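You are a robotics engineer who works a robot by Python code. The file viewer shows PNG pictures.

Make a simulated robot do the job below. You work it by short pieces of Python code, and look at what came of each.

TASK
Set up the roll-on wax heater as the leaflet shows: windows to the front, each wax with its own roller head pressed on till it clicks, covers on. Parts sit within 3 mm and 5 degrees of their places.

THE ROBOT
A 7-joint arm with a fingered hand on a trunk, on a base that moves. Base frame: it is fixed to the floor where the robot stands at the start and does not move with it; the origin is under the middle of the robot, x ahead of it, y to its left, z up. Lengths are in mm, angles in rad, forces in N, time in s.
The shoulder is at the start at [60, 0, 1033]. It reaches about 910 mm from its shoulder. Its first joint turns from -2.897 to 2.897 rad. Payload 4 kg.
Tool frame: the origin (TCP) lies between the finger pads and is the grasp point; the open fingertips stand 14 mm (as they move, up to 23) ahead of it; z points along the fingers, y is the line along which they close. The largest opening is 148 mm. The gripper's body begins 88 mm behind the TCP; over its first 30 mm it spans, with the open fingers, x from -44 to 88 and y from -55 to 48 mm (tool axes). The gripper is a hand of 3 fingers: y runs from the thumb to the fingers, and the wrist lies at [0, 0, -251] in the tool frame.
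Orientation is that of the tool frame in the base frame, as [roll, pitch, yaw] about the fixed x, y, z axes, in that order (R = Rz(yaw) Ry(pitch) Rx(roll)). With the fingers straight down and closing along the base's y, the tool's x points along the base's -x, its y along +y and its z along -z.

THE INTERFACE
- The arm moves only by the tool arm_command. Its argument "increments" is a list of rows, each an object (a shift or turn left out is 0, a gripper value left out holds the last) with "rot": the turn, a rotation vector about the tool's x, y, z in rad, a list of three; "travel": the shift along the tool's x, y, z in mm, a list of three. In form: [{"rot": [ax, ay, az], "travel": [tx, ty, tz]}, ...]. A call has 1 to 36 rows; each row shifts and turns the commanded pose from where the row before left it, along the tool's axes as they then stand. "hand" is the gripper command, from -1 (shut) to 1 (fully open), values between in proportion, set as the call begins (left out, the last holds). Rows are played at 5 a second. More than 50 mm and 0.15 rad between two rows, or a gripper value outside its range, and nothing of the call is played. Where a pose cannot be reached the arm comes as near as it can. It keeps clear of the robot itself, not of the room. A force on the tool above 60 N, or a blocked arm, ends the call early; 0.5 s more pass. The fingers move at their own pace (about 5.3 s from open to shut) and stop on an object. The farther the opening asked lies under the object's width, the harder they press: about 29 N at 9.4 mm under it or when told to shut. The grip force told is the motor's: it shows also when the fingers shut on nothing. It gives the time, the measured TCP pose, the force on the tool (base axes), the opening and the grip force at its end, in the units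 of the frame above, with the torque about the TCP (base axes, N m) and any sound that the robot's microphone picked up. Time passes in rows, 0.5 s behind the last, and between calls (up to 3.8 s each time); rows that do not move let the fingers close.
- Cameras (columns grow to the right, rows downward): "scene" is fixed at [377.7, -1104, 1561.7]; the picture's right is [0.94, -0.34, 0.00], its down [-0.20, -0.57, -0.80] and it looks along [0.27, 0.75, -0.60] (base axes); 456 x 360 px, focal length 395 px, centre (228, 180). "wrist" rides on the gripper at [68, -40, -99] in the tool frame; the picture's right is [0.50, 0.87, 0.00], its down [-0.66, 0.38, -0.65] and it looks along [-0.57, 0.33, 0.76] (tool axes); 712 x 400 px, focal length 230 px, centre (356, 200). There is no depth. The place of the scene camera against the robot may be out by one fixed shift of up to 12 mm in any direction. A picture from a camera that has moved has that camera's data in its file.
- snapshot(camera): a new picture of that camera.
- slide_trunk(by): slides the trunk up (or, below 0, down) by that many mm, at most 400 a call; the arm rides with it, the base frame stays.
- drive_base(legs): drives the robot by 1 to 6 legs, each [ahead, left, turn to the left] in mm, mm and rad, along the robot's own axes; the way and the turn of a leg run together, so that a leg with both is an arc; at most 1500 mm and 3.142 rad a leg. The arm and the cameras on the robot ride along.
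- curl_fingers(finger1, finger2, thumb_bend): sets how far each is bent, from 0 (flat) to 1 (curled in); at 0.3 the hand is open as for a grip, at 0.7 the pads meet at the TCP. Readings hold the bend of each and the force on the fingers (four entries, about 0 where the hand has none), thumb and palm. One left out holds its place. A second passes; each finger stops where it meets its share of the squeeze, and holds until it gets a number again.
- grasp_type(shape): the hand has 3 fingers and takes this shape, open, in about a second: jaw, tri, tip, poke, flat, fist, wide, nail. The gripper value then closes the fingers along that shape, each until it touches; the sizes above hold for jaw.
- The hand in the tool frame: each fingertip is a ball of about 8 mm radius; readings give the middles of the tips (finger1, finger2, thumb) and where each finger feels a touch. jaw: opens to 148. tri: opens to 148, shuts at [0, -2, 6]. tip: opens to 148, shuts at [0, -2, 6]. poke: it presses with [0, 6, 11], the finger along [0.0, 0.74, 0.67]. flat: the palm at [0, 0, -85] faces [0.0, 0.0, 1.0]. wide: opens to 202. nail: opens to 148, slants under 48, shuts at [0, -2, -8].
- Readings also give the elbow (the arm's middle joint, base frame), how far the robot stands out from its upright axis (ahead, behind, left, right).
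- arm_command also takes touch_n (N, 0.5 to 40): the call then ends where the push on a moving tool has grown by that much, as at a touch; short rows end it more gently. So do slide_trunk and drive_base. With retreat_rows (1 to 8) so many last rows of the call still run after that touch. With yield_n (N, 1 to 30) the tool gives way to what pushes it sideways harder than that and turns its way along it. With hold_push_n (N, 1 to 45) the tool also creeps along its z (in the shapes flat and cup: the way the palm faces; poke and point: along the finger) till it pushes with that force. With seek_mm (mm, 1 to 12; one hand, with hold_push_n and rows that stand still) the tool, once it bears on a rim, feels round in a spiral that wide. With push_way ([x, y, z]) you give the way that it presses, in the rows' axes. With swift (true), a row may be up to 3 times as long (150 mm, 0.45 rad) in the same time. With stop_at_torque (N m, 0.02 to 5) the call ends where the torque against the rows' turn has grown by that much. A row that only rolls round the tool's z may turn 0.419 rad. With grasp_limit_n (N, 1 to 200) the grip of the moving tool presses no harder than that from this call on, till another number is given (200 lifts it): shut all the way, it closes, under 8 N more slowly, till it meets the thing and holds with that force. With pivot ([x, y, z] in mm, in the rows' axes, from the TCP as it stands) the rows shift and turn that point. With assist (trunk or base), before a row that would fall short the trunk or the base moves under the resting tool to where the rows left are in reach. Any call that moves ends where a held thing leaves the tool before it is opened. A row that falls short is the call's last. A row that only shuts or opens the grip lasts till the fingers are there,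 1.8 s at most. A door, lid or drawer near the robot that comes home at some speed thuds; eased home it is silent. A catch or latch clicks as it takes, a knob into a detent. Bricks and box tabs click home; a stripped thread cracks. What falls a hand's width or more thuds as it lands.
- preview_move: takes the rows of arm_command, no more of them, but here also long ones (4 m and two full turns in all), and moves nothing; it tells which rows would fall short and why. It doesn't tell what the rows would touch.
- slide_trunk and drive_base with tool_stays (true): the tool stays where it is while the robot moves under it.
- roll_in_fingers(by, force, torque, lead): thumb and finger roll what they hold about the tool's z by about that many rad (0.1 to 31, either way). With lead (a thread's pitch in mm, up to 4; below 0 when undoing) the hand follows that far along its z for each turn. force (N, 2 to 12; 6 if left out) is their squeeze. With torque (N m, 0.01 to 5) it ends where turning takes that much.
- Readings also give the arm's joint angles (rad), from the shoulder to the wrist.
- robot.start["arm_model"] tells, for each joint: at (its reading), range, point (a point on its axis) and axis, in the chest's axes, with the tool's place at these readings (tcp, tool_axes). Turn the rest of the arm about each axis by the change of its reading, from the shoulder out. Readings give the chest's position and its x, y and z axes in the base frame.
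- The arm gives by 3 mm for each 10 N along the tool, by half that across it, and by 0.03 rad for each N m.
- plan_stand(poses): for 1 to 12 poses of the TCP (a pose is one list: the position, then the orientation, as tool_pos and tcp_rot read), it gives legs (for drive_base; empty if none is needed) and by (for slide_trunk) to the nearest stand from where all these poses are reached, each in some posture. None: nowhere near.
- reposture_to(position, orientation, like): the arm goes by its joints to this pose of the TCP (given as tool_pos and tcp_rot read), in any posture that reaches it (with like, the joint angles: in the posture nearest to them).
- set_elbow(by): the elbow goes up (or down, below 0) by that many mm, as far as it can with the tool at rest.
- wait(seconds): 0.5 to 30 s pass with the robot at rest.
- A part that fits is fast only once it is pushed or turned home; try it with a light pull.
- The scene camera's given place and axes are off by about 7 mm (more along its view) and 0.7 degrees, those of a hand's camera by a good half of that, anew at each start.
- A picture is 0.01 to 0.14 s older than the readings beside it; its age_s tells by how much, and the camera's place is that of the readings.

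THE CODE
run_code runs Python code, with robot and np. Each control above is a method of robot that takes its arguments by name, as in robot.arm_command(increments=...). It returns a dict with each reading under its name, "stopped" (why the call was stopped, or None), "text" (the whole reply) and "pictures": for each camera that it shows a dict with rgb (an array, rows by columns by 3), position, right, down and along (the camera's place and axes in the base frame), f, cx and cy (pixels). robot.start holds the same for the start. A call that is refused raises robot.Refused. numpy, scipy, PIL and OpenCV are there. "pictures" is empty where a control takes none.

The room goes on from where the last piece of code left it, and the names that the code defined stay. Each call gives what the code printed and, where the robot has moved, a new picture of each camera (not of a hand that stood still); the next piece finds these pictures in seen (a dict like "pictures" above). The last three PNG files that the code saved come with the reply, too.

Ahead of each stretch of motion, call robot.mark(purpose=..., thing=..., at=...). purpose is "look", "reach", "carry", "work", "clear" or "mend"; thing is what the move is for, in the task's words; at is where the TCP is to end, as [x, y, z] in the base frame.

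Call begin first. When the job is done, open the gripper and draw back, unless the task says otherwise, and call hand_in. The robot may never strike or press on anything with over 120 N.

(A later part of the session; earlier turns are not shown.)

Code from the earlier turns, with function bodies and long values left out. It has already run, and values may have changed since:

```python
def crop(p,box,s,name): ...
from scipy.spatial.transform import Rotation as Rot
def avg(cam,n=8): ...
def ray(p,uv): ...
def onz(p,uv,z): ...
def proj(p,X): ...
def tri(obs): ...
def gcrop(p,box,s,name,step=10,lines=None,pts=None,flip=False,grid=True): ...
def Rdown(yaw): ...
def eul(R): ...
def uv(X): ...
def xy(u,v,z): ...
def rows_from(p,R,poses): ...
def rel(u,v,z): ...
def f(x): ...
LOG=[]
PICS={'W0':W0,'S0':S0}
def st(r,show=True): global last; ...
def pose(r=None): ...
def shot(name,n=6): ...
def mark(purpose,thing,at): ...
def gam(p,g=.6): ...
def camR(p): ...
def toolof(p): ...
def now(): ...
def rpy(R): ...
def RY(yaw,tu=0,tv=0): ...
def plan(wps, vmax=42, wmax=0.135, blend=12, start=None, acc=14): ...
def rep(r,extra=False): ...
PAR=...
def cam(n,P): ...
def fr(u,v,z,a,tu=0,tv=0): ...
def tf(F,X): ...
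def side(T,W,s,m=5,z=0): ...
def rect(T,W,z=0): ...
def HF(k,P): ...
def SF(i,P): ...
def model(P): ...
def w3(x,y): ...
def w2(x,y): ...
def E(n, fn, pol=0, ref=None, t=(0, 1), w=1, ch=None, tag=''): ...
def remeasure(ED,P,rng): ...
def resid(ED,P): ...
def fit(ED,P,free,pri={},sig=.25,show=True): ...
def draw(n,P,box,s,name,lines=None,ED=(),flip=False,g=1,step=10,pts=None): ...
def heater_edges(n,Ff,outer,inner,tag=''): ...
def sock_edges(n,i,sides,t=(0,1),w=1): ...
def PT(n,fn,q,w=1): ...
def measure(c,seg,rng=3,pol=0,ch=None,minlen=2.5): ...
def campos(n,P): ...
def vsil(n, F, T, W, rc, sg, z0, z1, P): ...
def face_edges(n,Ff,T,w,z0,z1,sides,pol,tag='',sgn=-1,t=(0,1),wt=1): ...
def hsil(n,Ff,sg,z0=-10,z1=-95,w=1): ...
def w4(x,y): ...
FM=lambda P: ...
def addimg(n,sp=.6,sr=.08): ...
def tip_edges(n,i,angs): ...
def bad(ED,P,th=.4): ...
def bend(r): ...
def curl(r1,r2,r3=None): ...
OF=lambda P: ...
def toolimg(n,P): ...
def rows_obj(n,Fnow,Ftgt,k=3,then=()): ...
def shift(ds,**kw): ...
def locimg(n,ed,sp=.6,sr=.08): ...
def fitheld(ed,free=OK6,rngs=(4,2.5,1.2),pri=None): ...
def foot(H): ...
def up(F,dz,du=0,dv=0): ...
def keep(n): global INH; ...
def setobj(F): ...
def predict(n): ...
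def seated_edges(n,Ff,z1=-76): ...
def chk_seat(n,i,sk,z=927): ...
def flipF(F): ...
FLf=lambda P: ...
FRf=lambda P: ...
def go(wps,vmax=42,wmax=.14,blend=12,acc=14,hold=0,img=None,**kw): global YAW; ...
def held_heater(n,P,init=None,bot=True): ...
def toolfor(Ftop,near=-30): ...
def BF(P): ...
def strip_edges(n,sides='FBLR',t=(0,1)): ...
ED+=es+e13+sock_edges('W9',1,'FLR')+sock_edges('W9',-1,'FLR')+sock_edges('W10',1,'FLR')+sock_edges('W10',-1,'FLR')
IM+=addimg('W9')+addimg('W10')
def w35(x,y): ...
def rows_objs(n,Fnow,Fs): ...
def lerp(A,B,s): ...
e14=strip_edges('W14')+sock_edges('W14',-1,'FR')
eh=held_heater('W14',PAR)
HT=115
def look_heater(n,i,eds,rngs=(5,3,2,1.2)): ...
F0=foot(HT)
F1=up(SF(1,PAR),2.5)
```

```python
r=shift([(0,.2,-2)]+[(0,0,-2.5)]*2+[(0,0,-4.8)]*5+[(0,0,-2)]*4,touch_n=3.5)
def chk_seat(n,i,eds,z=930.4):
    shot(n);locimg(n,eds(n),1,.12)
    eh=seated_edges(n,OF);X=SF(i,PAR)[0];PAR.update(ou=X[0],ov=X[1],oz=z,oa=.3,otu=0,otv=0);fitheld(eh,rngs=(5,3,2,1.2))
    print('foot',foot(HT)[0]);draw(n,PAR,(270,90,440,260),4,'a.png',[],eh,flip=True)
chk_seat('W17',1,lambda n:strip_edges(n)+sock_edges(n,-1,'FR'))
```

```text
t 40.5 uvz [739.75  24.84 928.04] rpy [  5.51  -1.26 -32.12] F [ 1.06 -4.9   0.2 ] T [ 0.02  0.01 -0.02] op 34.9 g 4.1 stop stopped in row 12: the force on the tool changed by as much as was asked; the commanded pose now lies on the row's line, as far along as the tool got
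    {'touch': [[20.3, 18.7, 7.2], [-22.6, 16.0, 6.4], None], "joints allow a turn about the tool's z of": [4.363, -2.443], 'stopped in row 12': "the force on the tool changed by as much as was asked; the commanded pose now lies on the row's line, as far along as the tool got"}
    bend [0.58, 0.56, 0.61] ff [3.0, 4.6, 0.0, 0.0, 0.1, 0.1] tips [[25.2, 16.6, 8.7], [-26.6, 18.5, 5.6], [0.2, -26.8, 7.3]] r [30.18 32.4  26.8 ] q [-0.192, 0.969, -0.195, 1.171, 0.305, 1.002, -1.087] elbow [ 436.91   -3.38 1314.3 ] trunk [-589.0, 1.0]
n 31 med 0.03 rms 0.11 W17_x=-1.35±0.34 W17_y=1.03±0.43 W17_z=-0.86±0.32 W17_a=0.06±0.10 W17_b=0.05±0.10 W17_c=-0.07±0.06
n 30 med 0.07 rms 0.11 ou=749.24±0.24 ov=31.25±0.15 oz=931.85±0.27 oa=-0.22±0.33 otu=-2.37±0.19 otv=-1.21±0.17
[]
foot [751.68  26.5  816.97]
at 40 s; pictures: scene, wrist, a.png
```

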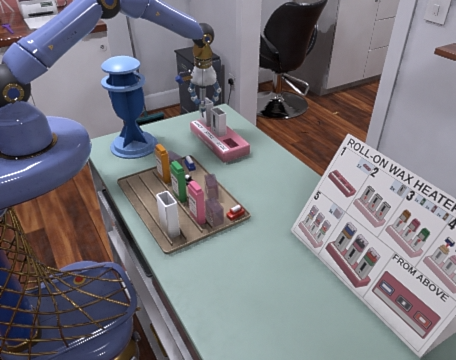

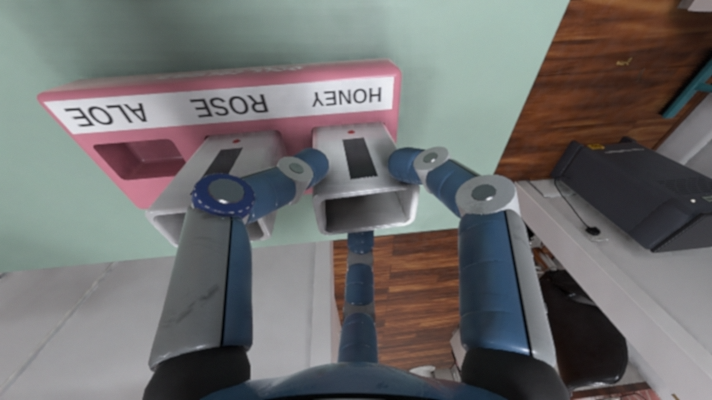

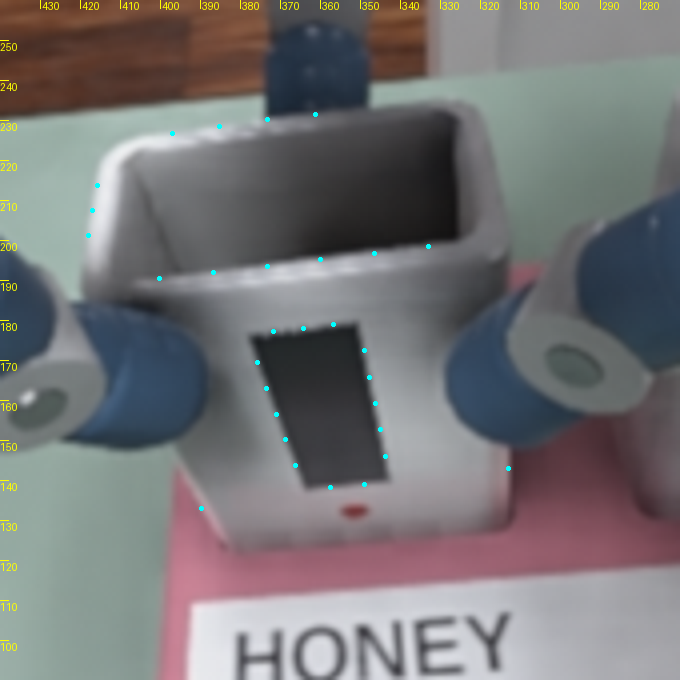

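```python
mark('clear','left heater',xy(740,25,975))
r=curl(42,46)
chk_seat('W18',1,lambda n:strip_edges(n)+sock_edges(n,-1,'FR'))
mark('reach','right heater',xy(424.3,-392,903))
r=go([(740,24,975,-35),(680,-90,985,-75),(424.3,-392,985,-200),(424.3,-392,950,-208.3),(424.3,-392,937,-208.3)],vmax=45,wmax=.147,blend=10)
shot('W19');IM+=addimg('W19')
e19=heater_edges('W19',FRf,'BLR','F')+face_edges('W19',FRf,'hT','wW','w0','w1','TBLR',-1,'win')+hsil('W19',FRf,(1,-1),-30,-90)
locimg('W19',e19,.8,.1);ED+=e19
draw('W19',PAR,(100,40,612,330),2.8,'b.png',model(PAR),e19,flip=True,step=20)
a=PICS['sW2']['rgb'].astype(int);b=PICS['sW18']['rgb'].astype(int)
crop(np.clip(abs(a-b)*3,0,255).astype(np.uint8),(90,50,270,260),4,'c.png')
```

```text
t 41.7 uvz [737.95  26.95 926.13] rpy [  5.56  -1.17 -32.07] F [-0.24 -0.16 -0.5 ] T [-0.02  0.   -0.01] op 60.7 g 0.1 stop None
    {'mean force': [0.53, -0.93, 0.15]}
    bend [0.51, 0.49, 0.51] ff [0.0, 0.1, 0.0, 0.0, 0.0, 0.0] tips [[37.4, 21.5, 5.9], [-40.9, 23.8, 6.7], [0.1, -42.4, 6.0]] r [43.14 47.32 42.4 ] q [-0.194, 0.969, -0.195, 1.173, 0.305, 1.0, -1.087] elbow [ 436.18   -0.89 1313.6 ] trunk [-589.0, 1.0]
n 31 med 0.04 rms 0.1 W18_x=-0.37±0.34 W18_y=0.50±0.42 W18_z=-0.32±0.33 W18_a=0.02±0.10 W18_b=0.00±0.10 W18_c=-0.09±0.06
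n 29 med 0.05 rms 0.14 ou=751.67±0.28 ov=26.70±0.14 oz=930.10±0.31 oa=0.00±0.35 otu=0.04±0.19 otv=-0.08±0.18
[]
foot [751.82  26.79 815.1 ]
t 47.1 uvz [ 424.06 -391.55  936.89] rpy [  0.59   0.08 151.89] F [ 0.37 -0.18  0.1 ] T [ 0.03 -0.01 -0.01] op 60.7 g 0.0 stop None
    {"joints allow a turn about the tool's z of": [2.793, -5.061]}
    bend [0.51, 0.49, 0.51] ff [0.0, 0.0, 0.0, 0.0, 0.0, 0.1] tips [[37.4, 21.5, 5.9], [-40.9, 23.8, 6.7], [0.1, -42.4, 6.0]] r [43.14 47.32 42.4 ] q [0.197, 0.791, -0.916, 1.908, 0.822, 0.885, 0.522] elbow [ 390.69 -129.06 1379.4 ] trunk [-589.0, 1.0]
n 40 med 0.06 rms 0.11 W19_x=0.53±0.27 W19_y=0.82±0.25 W19_z=-0.62±0.24 W19_a=0.02±0.08 W19_b=0.01±0.08 W19_c=0.02±0.09
at 47 s; pictures: scene, wrist, a.png, b.png, c.png
```

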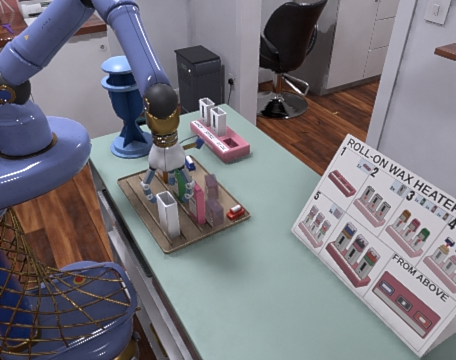

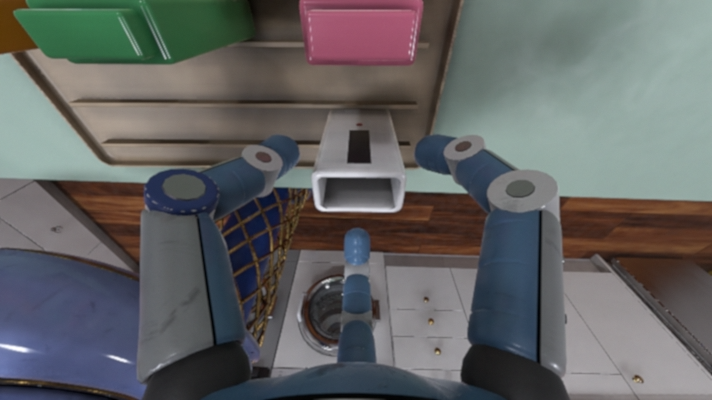

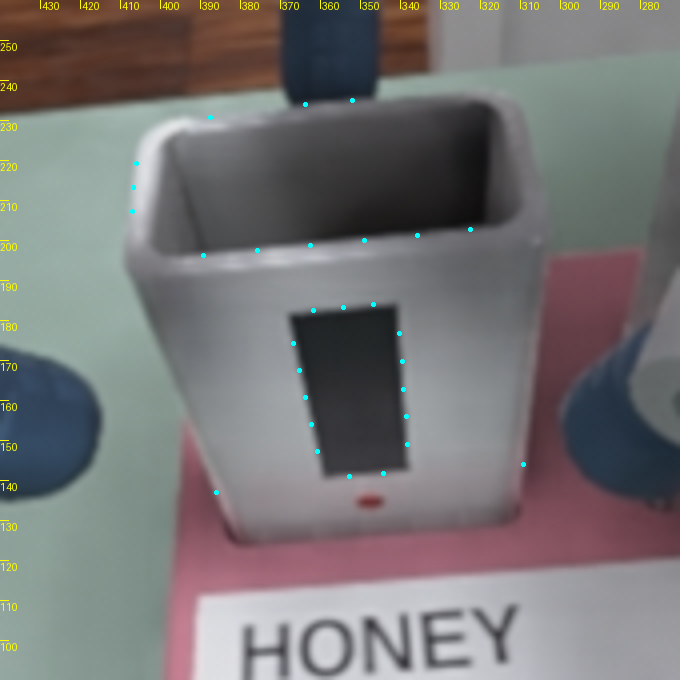

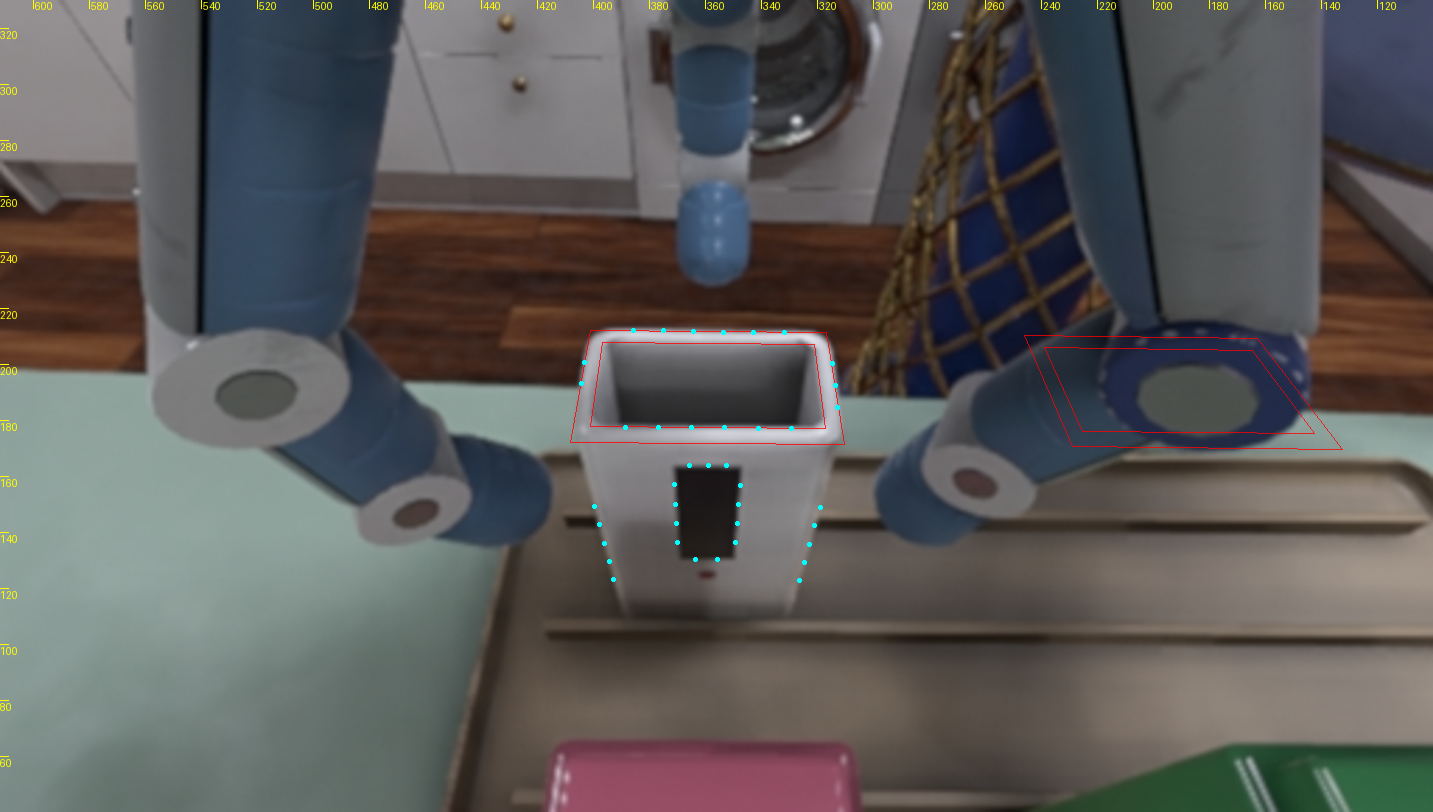

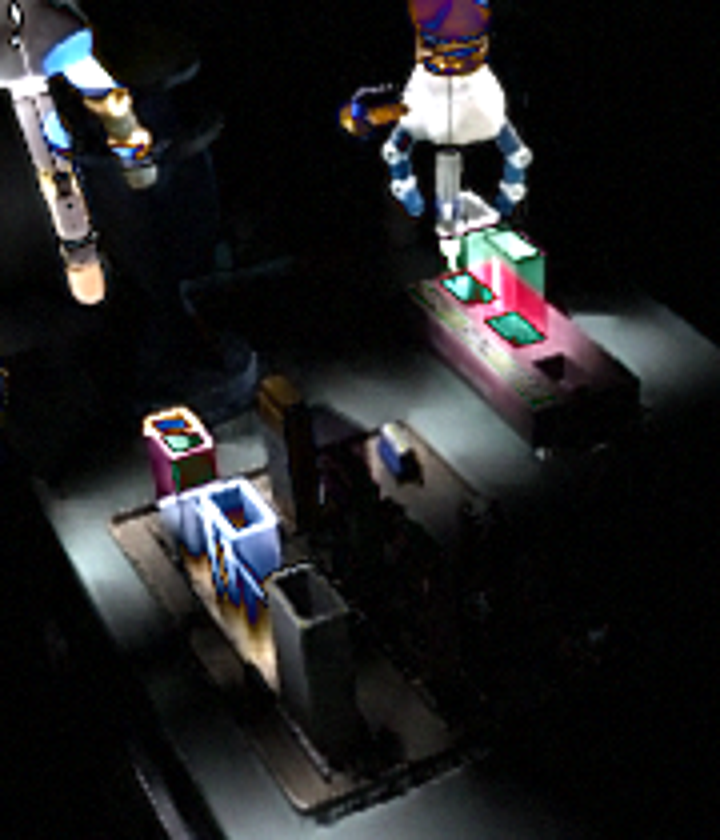

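```python
r=go([(424.2,-392,904,-208.3)],vmax=15,acc=8,img='W19')
r=curl(19.5,32)
def inhand(n,init,bot):
    shot(n);addimg(n);eh=held_heater(n,PAR,init=init,bot=bot);fitheld(eh,rngs=(7,5,3,2,1.2));keep(n);print('inhand',INH[0],toolfor(fr(0,0,0,0)))
    draw(n,PAR,(270,90,440,260),4,n+'.png',[],eh,flip=True)
inhand('W20',np.array([-12,7,-15.5]),False)
mark('carry','right heater',xy(738,-143,915))
r=shift([(0,0,-4),(0,0,-8),(0,0,-10),(0,0,-8)])
inhand('W21',INH[0],True)
```

```text
t 48.1 uvz [ 422.79 -394.14  905.1 ] rpy [ -0.33   0.21 151.44] F [-0.94  0.39 -0.2 ] T [ 0.04 -0.03  0.  ] op 60.7 g 0.0 stop None
    {"joints allow a turn about the tool's z of": [2.793, -5.061]}
    bend [0.51, 0.49, 0.51] ff [0.1, 0.0, 0.0, 0.1, 0.0, 0.0] tips [[37.4, 21.5, 5.9], [-40.9, 23.8, 6.7], [0.1, -42.4, 6.0]] r [43.14 47.32 42.4 ] q [0.223, 0.85, -0.874, 1.92, 0.897, 0.817, 0.475] elbow [ 402.51 -137.23 1358.8 ] trunk [-589.0, 1.0]
t 49.4 uvz [ 423.   -393.93  904.96] rpy [ -0.34   0.18 151.48] F [ 0.57 -0.73 -0.1 ] T [ 0.    0.02 -0.03] op 19.3 g 7.2 stop None
    {'mean force': [-0.09, 0.12, 0.15], 'touch': [[13.0, 13.0, 6.5], [-25.4, 15.8, 6.0], [-4.5, -16.1, 5.8]]}
    bend [0.63, 0.55, 0.64] ff [2.4, 6.8, 0.1, 0.0, 4.2, 0.0] tips [[18.0, 10.3, 5.6], [-30.7, 18.3, 6.5], [0.1, -19.1, 5.9]] r [20.74 35.74 19.1 ] q [0.223, 0.85, -0.874, 1.92, 0.899, 0.817, 0.475] elbow [ 402.51 -137.23 1358.8 ] trunk [-589.0, 1.0]
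n 39 med 0.05 rms 0.07 ou=409.99±0.17 ov=-394.46±0.08 oz=920.45±0.16 oa=183.12±0.28 otu=0.09±0.10 otv=0.25±0.14
[]
inhand [-11.17   6.78 -15.45] [-13.08   0.2  -15.44 -31.65   0.43   0.05]
t 50.6 uvz [ 423.56 -393.21  876.46] rpy [ -0.48   0.25 151.41] F [0.82 0.55 6.  ] T [-0.01  0.06  0.05] op 26.0 g 4.8 stop None
    {'touch': [[14.9, 16.6, 7.6], [-25.3, 15.8, 6.7], [-6.0, -17.8, 6.6]], "joints allow a turn about the tool's z of": [2.793, -5.061]}
    bend [0.6, 0.55, 0.64] ff [2.8, 4.9, 0.0, 0.0, 2.4, 0.0] tips [[20.9, 14.5, 6.9], [-30.8, 18.1, 6.2], [-0.2, -20.8, 7.2]] r [25.44 35.72 20.8 ] q [0.26, 0.899, -0.815, 1.915, 0.948, 0.766, 0.443] elbow [ 408.93 -148.51 1340.  ] trunk [-589.0, 1.0]
n 12 med 0.17 rms 0.32 ou=419.10±0.22 ov=-394.18±0.09 oz=896.39±0.23 oa=168.21±0.50 otu=0.76±0.16 otv=6.74±0.18
[]
inhand [ -3.44   3.17 -19.9 ] [ -6.47  -2.08 -19.28 -16.83  -0.11   6.59]
at 51 s; pictures: scene, wrist, W20.png, W21.png
```

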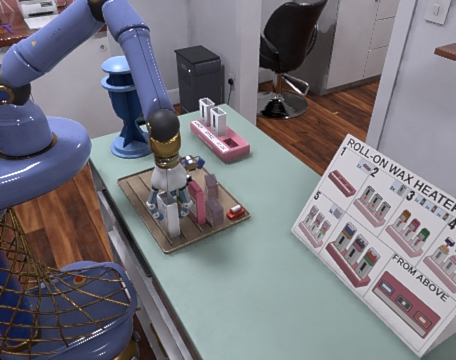

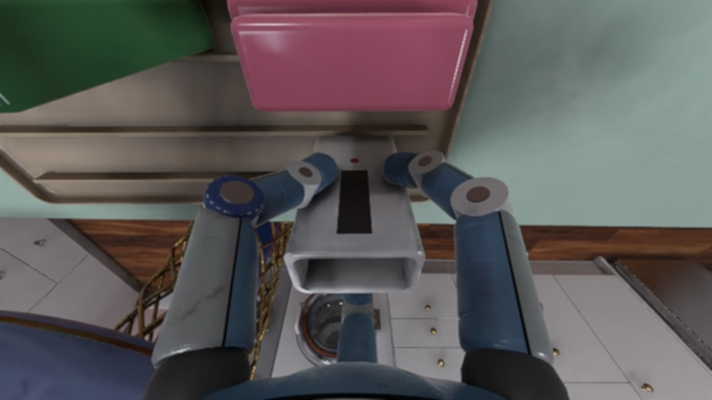

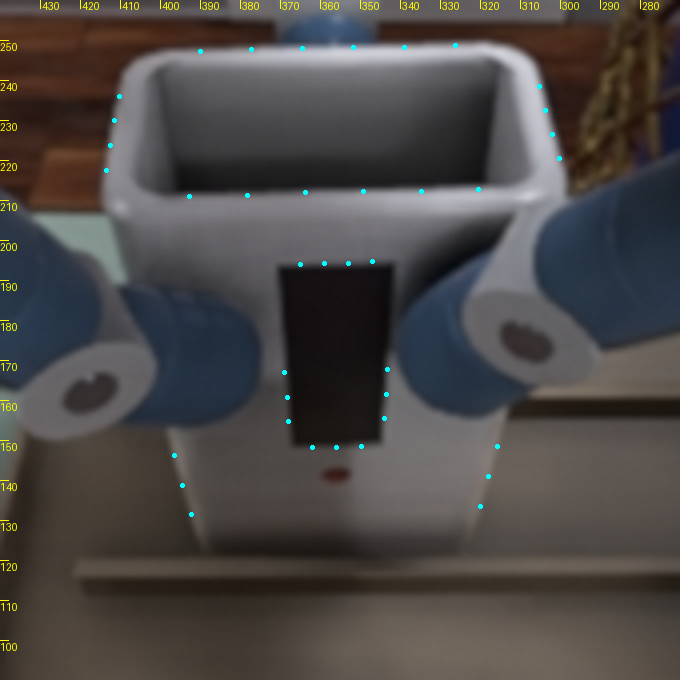

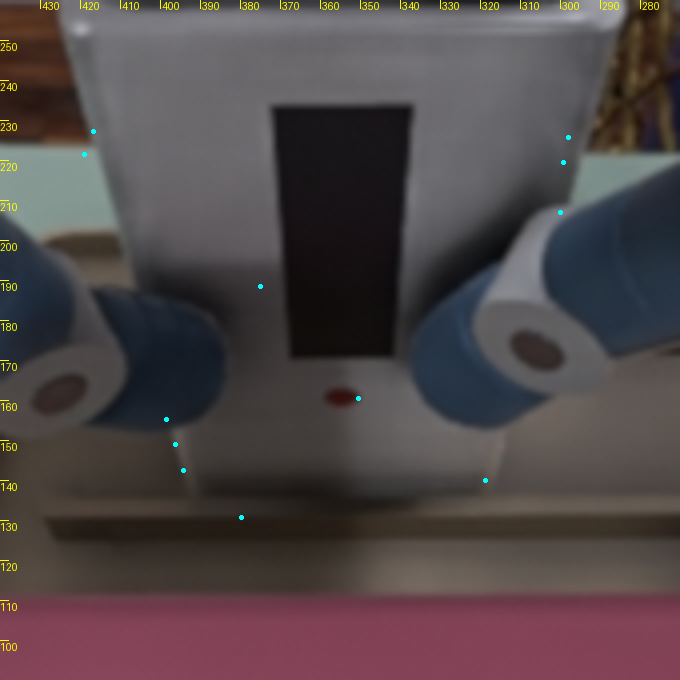

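```python
mark('carry','right heater',xy(738,-143,888))
r=shift([(0,0,4),(0,0,8),(0,0,12),(0,0,12),(0,0,8)])
inhand('W22',np.array([-12,7,-43]),True)
```

```text
t 52.0 uvz [ 423.62 -394.18  918.48] rpy [ -0.54   0.04 151.36] F [-0.22 -0.06 -1.7 ] T [ 0.03 -0.01  0.01] op 26.1 g 4.6 stop None
    {'touch': [[15.4, 17.5, 8.2], [-24.9, 16.2, 7.3], [-5.6, -17.9, 6.5]], "joints allow a turn about the tool's z of": [2.793, -5.061]}
    bend [0.6, 0.55, 0.64] ff [2.0, 4.4, 0.0, 0.0, 2.3, 0.1] tips [[21.5, 14.4, 8.4], [-30.2, 18.9, 7.7], [-0.3, -22.5, 5.8]] r [25.88 35.63 22.5 ] q [0.211, 0.819, -0.892, 1.92, 0.86, 0.836, 0.501] elbow [ 393.75 -135.17 1369.2 ] trunk [-589.0, 1.0]
n 45 med 0.08 rms 0.17 ou=409.86±0.15 ov=-393.84±0.08 oz=960.49±0.11 oa=181.35±0.25 otu=0.38±0.09 otv=-1.14±0.09
[]
inhand [-12.08   6.65 -42.  ] [-12.9    0.93 -42.27 -29.99   0.89  -1.2 ]
at 52 s; pictures: scene, wrist, W22.png
```

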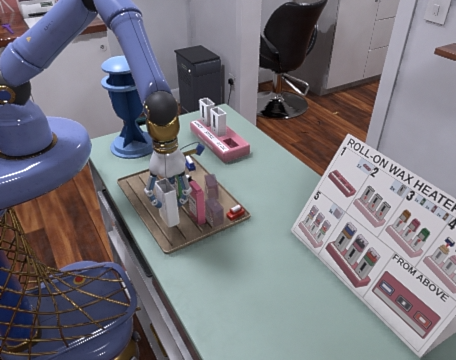

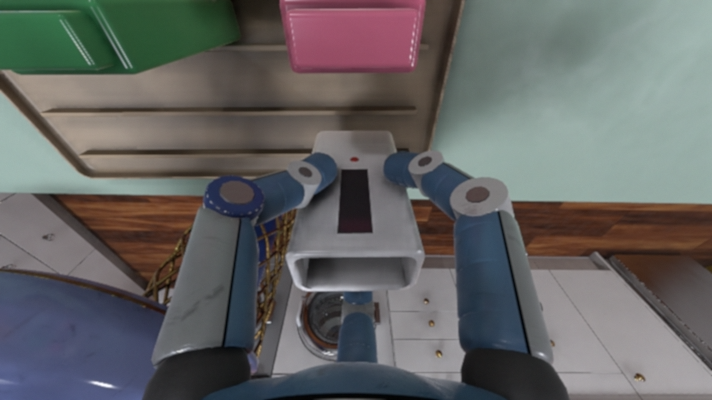

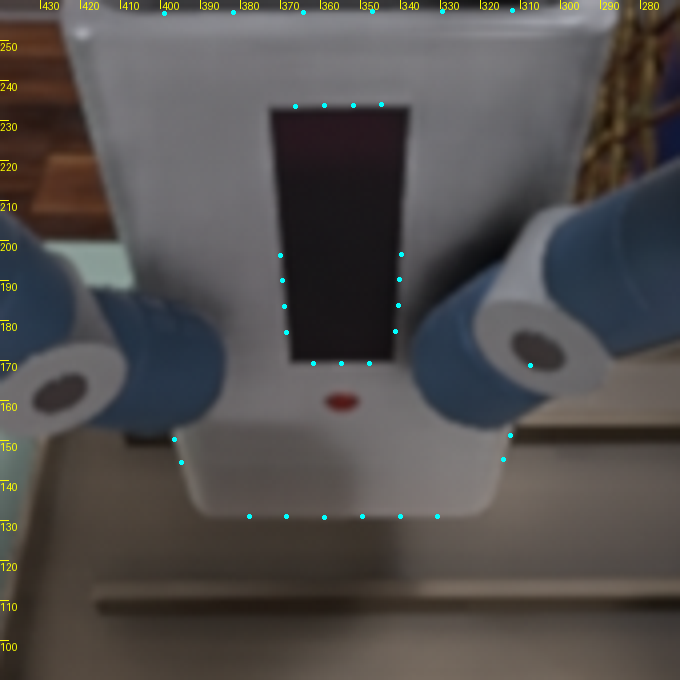

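```python
T=toolfor(up(SF(-1,PAR),HT+14));print(T)
r=go([(423.6,-394,1035,-175),(600,-290,1040,-100),(T[0]-5,T[1]-15,1020,-40),T+[0,0,40,0,0,0],T],vmax=38,wmax=.135,acc=10,blend=12)
look_heater('W23',-1,lambda n:strip_edges(n),rngs=(7,5,3,2,1.2))
```

```text
[ 738.86 -142.36  932.49  -29.85    0.89   -1.2 ]
t 58.2 uvz [ 738.13 -140.68  932.98] rpy [  0.97  -1.34 -30.06] F [-0.37  0.69 -2.2 ] T [ 0.01  0.03 -0.02] op 26.1 g 4.0 stop None
    {'touch': [[15.4, 17.1, 8.3], [-25.2, 15.3, 6.8], [-6.2, -17.9, 7.0]], "joints allow a turn about the tool's z of": [4.712, -2.094]}
    bend [0.6, 0.55, 0.64] ff [2.0, 4.3, 0.1, 0.0, 2.4, 0.1] tips [[21.5, 14.4, 8.4], [-30.2, 18.9, 7.7], [-0.3, -22.5, 5.8]] r [25.88 35.63 22.5 ] q [0.024, 0.981, -0.262, 1.14, 0.276, 1.035, -1.353] elbow [ 444.33  -66.25 1310.5 ] trunk [-589.0, 1.0]
n 22 med 0.03 rms 0.1 W23_x=-0.19±0.38 W23_y=-0.11±0.43 W23_z=-0.95±0.34 W23_a=-0.05±0.10 W23_b=0.02±0.11 W23_c=0.01±0.07
pred [ 750.96 -141.75  859.3 ]
n 41 med 0.08 rms 0.15 ou=750.64±0.20 ov=-142.16±0.11 oz=974.45±0.14 oa=-0.35±0.27 otu=0.26±0.10 otv=-0.10±0.10
[]
foot [ 750.83 -141.65  859.45] socket [ 751.76 -143.25  845.76] inhand [-12.17   6.32 -42.15]
at 58 s; pictures: scene, wrist, a.png
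```

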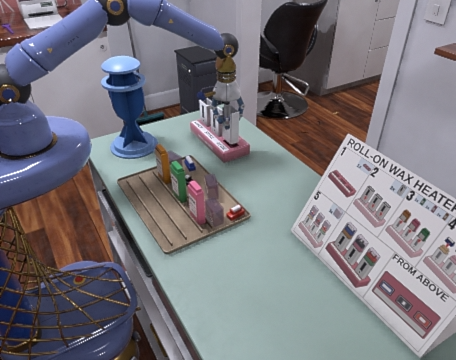

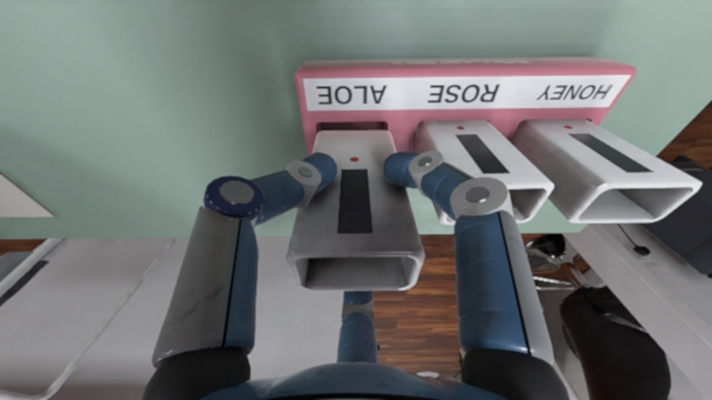

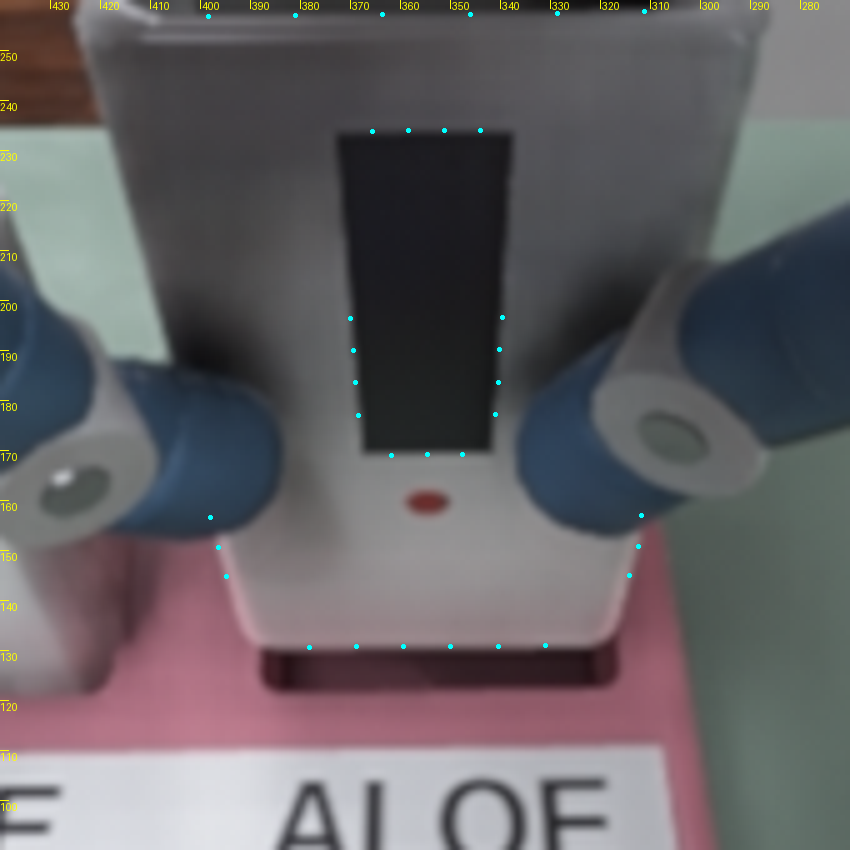

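```python
F0=foot(HT);F1=up(SF(-1,PAR),3)
r=rep(robot.arm_command(increments=rows_objs('W23',F0,[lerp(F0,F1,.55),F1])),True)
look_heater('W24',-1,lambda n:strip_edges(n),rngs=(3,2,1.2))
F0=foot(HT);F1=up(SF(-1,PAR),1.5)
assert np.linalg.norm((F0[0]-F1[0])[:2])<1.6
r=rep(robot.arm_command(increments=rows_objs('W24',F0,[F1]+[up(F1,-d) for d in(2.5,5,10,15,20,25,29,31.5,33)]),touch_n=3.5),True)
chk_seat('W25',-1,lambda n:strip_edges(n,'FBR',t=(0,.6)))
```

```text
t 59.0 uvz [ 739.33 -142.34  920.49] rpy [  0.98  -1.12 -29.58] F [-0.45 -0.22 -2.3 ] T [-0.    0.03  0.  ] op 26.1 g 4.2 stop None
    {'touch': [[14.8, 17.2, 8.0], [-24.5, 16.0, 7.5], [-6.5, -18.4, 7.5]], "joints allow a turn about the tool's z of": [4.712, -2.094]}
    bend [0.6, 0.55, 0.64] ff [2.0, 4.2, 0.1, 0.0, 2.3, 0.1] tips [[21.5, 14.4, 8.4], [-30.2, 18.9, 7.7], [-0.3, -22.5, 5.8]] r [25.88 35.63 22.5 ] q [0.03, 1.002, -0.257, 1.131, 0.276, 1.023, -1.361] elbow [ 445.49  -72.19 1306.8 ] trunk [-589.0, 1.0]
n 22 med 0.07 rms 0.11 W24_x=-0.03±0.36 W24_y=0.04±0.41 W24_z=1.07±0.34 W24_a=0.07±0.10 W24_b=-0.01±0.11 W24_c=-0.03±0.07
pred [ 752.01 -142.77  848.96]
n 39 med 0.07 rms 0.12 ou=752.13±0.19 ov=-143.54±0.11 oz=964.00±0.14 oa=0.03±0.27 otu=0.35±0.10 otv=0.08±0.10
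[]
foot [ 751.97 -142.84  849.01] socket [ 751.76 -143.25  845.76] inhand [-12.13   6.29 -42.19]
t 60.6 uvz [ 738.98 -143.04  913.64] rpy [  0.52  -1.38 -29.25] F [-0.08  0.63 -1.5 ] T [ 0.02  0.03 -0.01] op 13.5 g 3.1 stop stopped in row 5: the force on the tool changed by as much as was asked; the commanded pose now lies on the row's line, as far along as the tool got
    {'touch': [[7.6, 7.2, 2.0], [-27.3, 13.0, 4.0], [-5.8, -18.9, 3.4]], "joints allow a turn about the tool's z of": [4.712, -2.094], 'stopped in row 5': "the force on the tool changed by as much as was asked; the commanded pose now lies on the row's line, as far along as the tool got"}
    bend [0.68, 0.55, 0.61] ff [1.3, 3.3, 0.1, 0.0, 2.0, 0.0] tips [[13.9, 4.6, 2.6], [-32.6, 16.7, 4.3], [0.0, -21.5, 2.3]] r [14.64 36.63 21.5 ] q [0.026, 1.009, -0.253, 1.143, 0.271, 0.997, -1.363] elbow [ 448.55  -70.15 1305.6 ] trunk [-589.0, 1.0]
n 17 med 0.03 rms 0.07 W25_x=-0.17±0.39 W25_y=0.14±0.39 W25_z=-0.61±0.70 W25_a=0.01±0.11 W25_b=0.02±0.11 W25_c=-0.05±0.09
n 11 med 0.09 rms 0.51 ou=752.62±1.25 ov=-146.83±0.94 oz=932.22±0.70 oa=-0.33±2.39 otu=1.19±0.69 otv=-0.08±1.10
[('W25', 'oB', 0.77)]
foot [ 752.79 -144.44  817.24]
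at 61 s; pictures: scene, wrist, a.png
```

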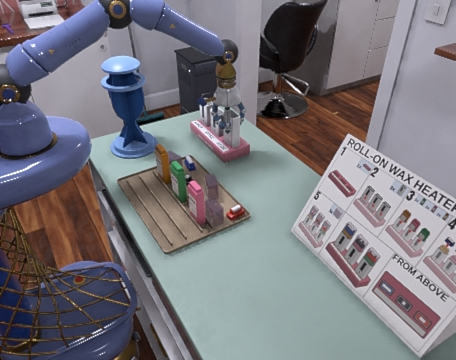

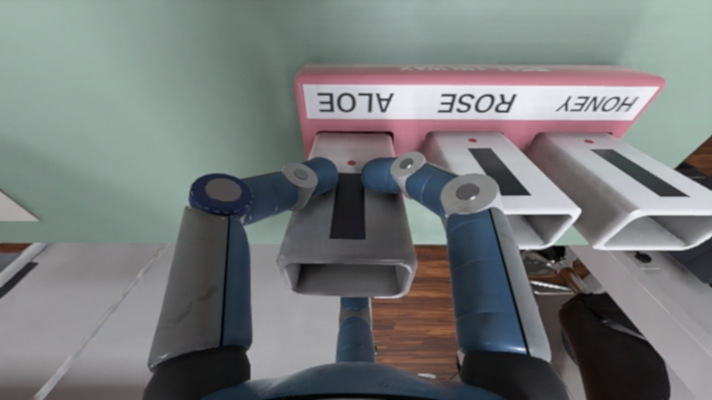

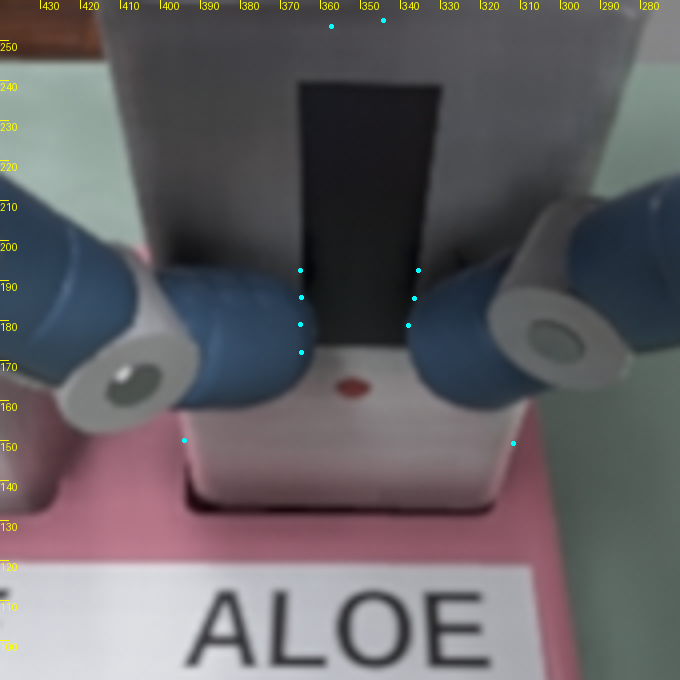

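```python
n='W25';locimg(n,strip_edges(n),1,.12)
eh=held_heater(n,PAR);predict(n);PAR['ov']-=3;PAR['oz']+=3;fitheld(eh,rngs=(7,5,3,2,1.2));keep(n)
print('foot',foot(HT)[0],'socket',SF(-1,PAR)[0],'inhand',INH[0])
draw(n,PAR,(260,100,440,310),5,'a.png',[],eh,flip=True)
print(LOG[-1]['text'])
```

```text
n 21 med 0.03 rms 0.1 W25_x=-0.22±0.35 W25_y=0.15±0.40 W25_z=-0.33±0.34 W25_a=0.02±0.10 W25_b=0.03±0.11 W25_c=-0.01±0.07
n 40 med 0.1 rms 0.19 ou=751.70±0.20 ov=-147.61±0.10 oz=958.76±0.13 oa=-0.69±0.28 otu=1.39±0.10 otv=-0.54±0.11
[]
foot [ 752.78 -144.82  843.79] socket [ 751.76 -143.25  845.76] inhand [-14.37   3.12 -45.21]
clock: 60.6
tool_pos: [752.8, 3.2, 914.8]
tcp_rot: [3.122, 0.018, 2.827]
contact_force: [-0.2, 0.6, -1.5]
ft_torque: [0.01, 0.03, -0.01]
opening: 13.5
grip_force: 3.1
shape: fingers
bend: [0.68, 0.55, 0.61]
finger forces: [1.3, 3.3, 0.1, 0.0, 2.0, 0.0]
fingertips: [[13.9, 4.6, 2.6], [-32.6, 16.7, 4.3], [0.0, -21.5, 2.3]]
touch: [[7.6, 7.2, 2.0], [-27.3, 13.0, 4.0], [-5.8, -18.9, 3.4]]
joint angles: [0.026, 1.009, -0.253, 1.143, 0.271, 0.997, -1.363]
elbow: [453.6, 19.1, 1305.6]
joints allow a turn about the tool's z of: [4.712, -2.094]
trunk travel left (down, up): [-589.0, 1.0]
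robot x, y, heading: [95.0, -34.7, 0.198]
stands out: [726.0, 353.0, 326.0, 286.0]
chest position: [94.9, -36.0, 1154.3]
chest axes: [[0.9797, 0.2005, -0.0004], [-0.2005, 0.9797, 0.0], [0.0004, 0.0001, 1.0]]
stopped in row 5: the force on the tool changed by as much as was asked; the commanded pose now lies on the row's line, as far along as the tool got
at 61 s; pictures: a.png
```

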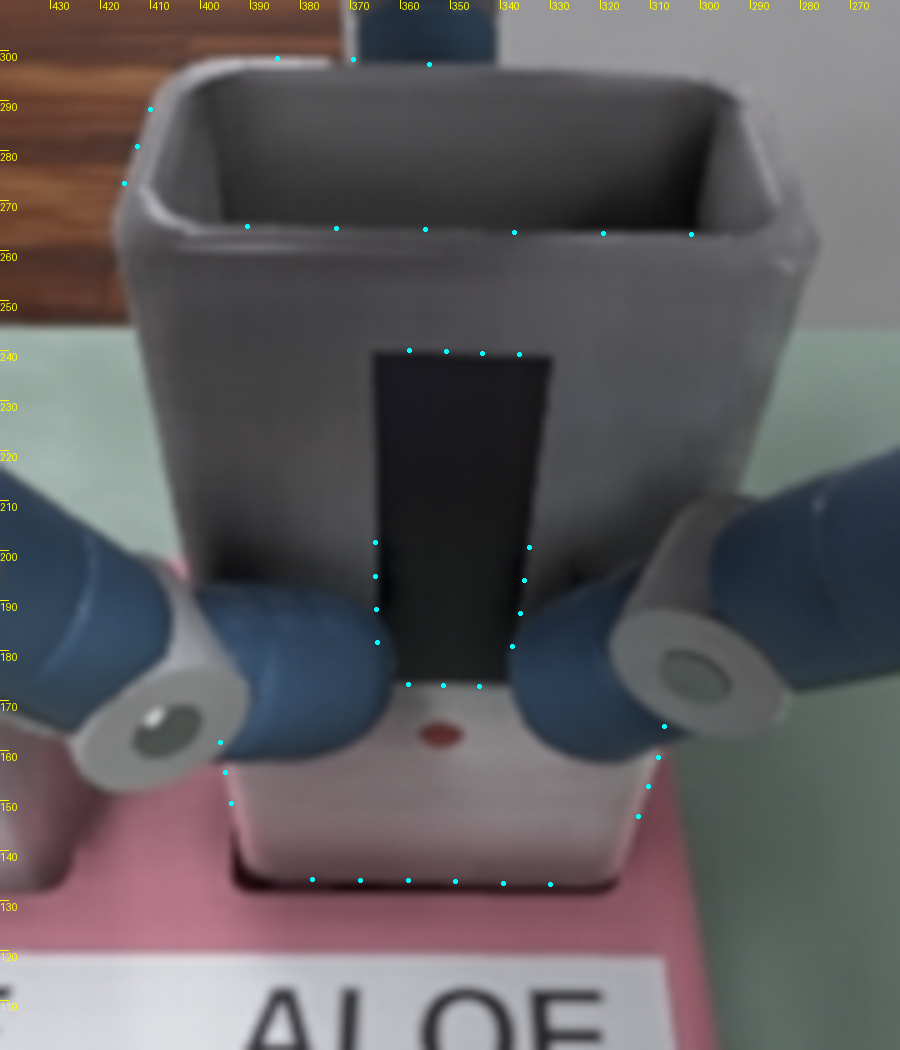

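```python
F0=foot(HT);F1=up(SF(-1,PAR),0)
r=rep(robot.arm_command(increments=rows_objs('W25',F0,[up(lerp(F0,F1,.4),1),F1])),True)
look_heater('W26',-1,lambda n:strip_edges(n),rngs=(5,3,2,1.2))
```

```text
t 61.5 uvz [ 737.44 -140.52  917.24] rpy [ -0.77  -0.47 -28.48] F [ 0.25  0.76 -1.6 ] T [ 0.07 -0.01 -0.05] op 33.3 g 6.5 stop None
    {'touch': [[18.3, 20.7, 9.4], [-23.8, 13.8, 7.9], [-5.2, -20.7, 7.6]], "joints allow a turn about the tool's z of": [4.712, -2.094]}
    bend [0.57, 0.56, 0.63] ff [2.2, 6.2, 0.0, 0.1, 3.7, 0.0] tips [[25.1, 18.4, 8.6], [-28.9, 17.1, 8.5], [-0.6, -24.0, 7.7]] r [31.12 33.58 24.01] q [0.007, 1.012, -0.267, 1.131, 0.25, 1.018, -1.349] elbow [ 451.2  -66.6 1304.3] trunk [-589.0, 1.0]
n 21 med 0.03 rms 0.07 W26_x=0.16±0.35 W26_y=0.11±0.41 W26_z=-1.18±0.33 W26_a=-0.04±0.10 W26_b=0.01±0.11 W26_c=0.00±0.07
pred [ 750.61 -143.88  846.43]
n 22 med 0.11 rms 0.19 ou=755.00±0.23 ov=-142.10±0.12 oz=958.47±0.15 oa=0.69±0.40 otu=-0.61±0.12 otv=-0.16±0.12
[]
foot [ 755.31 -143.31  843.48] socket [ 751.76 -143.25  845.76] inhand [-16.67   6.52 -42.26]
at 61 s; pictures: scene, wrist, a.png
```

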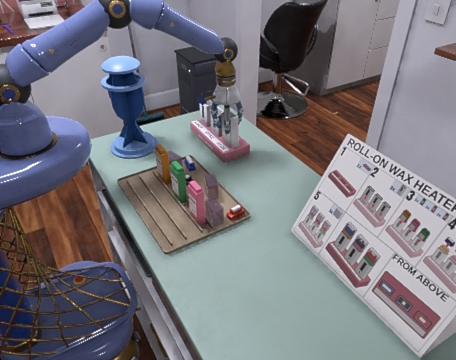

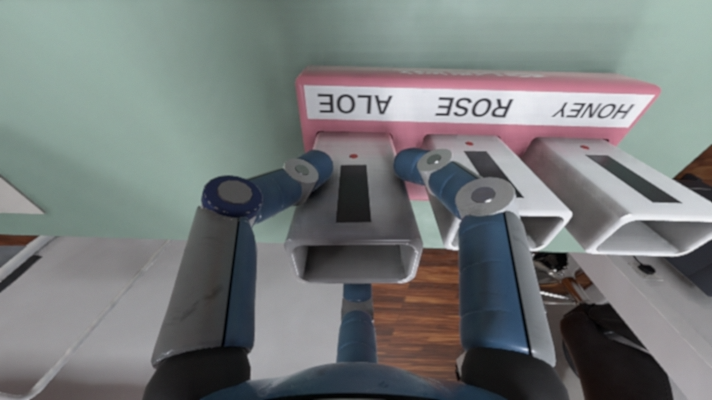

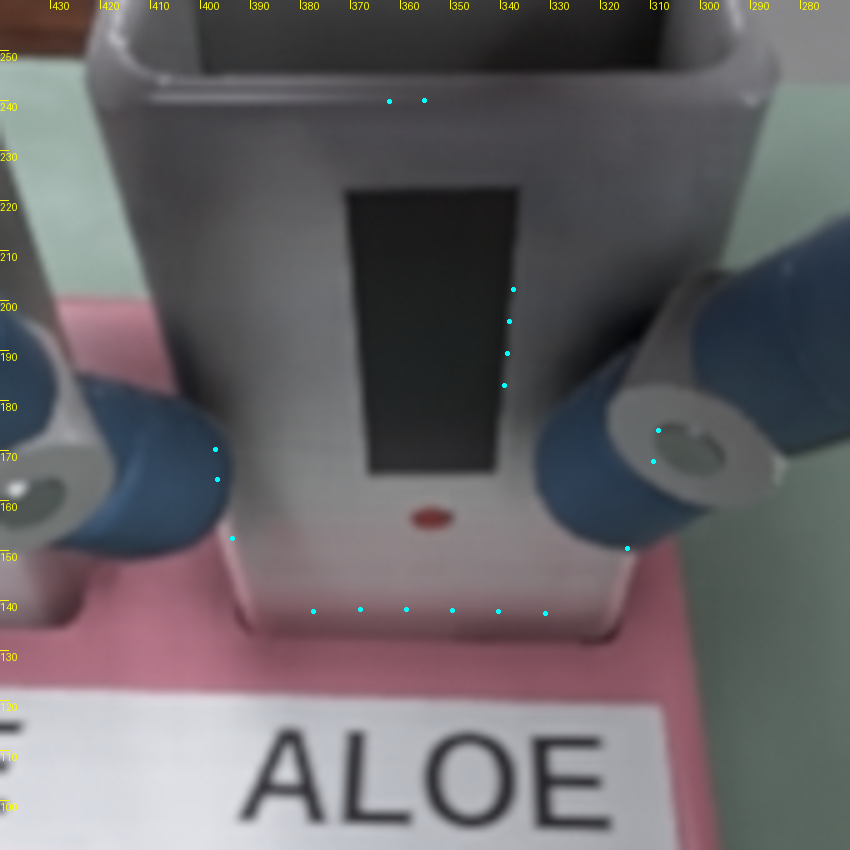

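```python
n='W26';eh=held_heater(n,PAR,bot=False);PAR.update(ou=750,ov=-141.5,oz=952,oa=0,otu=-.8,otv=0);fitheld(eh,rngs=(7,5,3,2,1.2));keep(n)
F0=foot(HT);print('foot',F0[0],'inhand',INH[0])
assert F0[0][2]<841 and np.linalg.norm((F0[0]-SF(-1,PAR)[0])[:2])<1.5
F1=up(SF(-1,PAR),F0[0][2]-PAR['Bz']-3);d=F1[0][2]-815.3
r=rep(robot.arm_command(increments=rows_objs(n,F0,[F1]+[up(F1,-x) for x in np.linspace(0,d+.5,6)[1:]]),touch_n=4),True)
chk_seat('W27',-1,lambda n:strip_edges(n))
```

```text
n 31 med 0.18 rms 0.31 ou=749.28±0.18 ov=-139.53±0.08 oz=953.38±0.15 oa=3.02±0.33 otu=-2.26±0.10 otv=-1.19±0.15
[('W26', 'winR', -0.51)]
foot [ 751.67 -144.06  838.49] inhand [-10.36   6.09 -37.25]
t 63.2 uvz [ 739.84 -141.49  893.35] rpy [  1.22   0.54 -31.15] F [0.55 0.2  1.8 ] T [ 0.   -0.03  0.02] op 31.3 g 2.5 stop None
    {'touch': [[16.8, 20.5, 9.1], [-24.1, 15.3, 7.2], [-6.0, -19.9, 6.2]], "joints allow a turn about the tool's z of": [4.712, -2.094]}
    bend [0.58, 0.55, 0.63] ff [2.4, 2.8, 0.0, 0.0, 0.4, 0.0] tips [[23.4, 16.3, 9.3], [-30.0, 18.1, 8.4], [0.4, -23.3, 7.0]] r [28.52 35.04 23.3 ] q [0.038, 1.075, -0.248, 1.075, 0.278, 1.033, -1.328] elbow [ 457.73  -69.64 1284.3 ] trunk [-589.0, 1.0]
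n 22 med 0.06 rms 0.12 W27_x=-0.06±0.32 W27_y=-0.20±0.38 W27_z=0.24±0.32 W27_a=0.02±0.10 W27_b=0.01±0.11 W27_c=-0.00±0.07
n 35 med 0.12 rms 0.19 ou=752.94±0.16 ov=-143.26±0.09 oz=930.74±0.13 oa=0.14±0.30 otu=0.66±0.20 otv=0.85±0.15
[]
foot [ 751.23 -141.94  815.77]
at 63 s; pictures: scene, wrist, a.png
```

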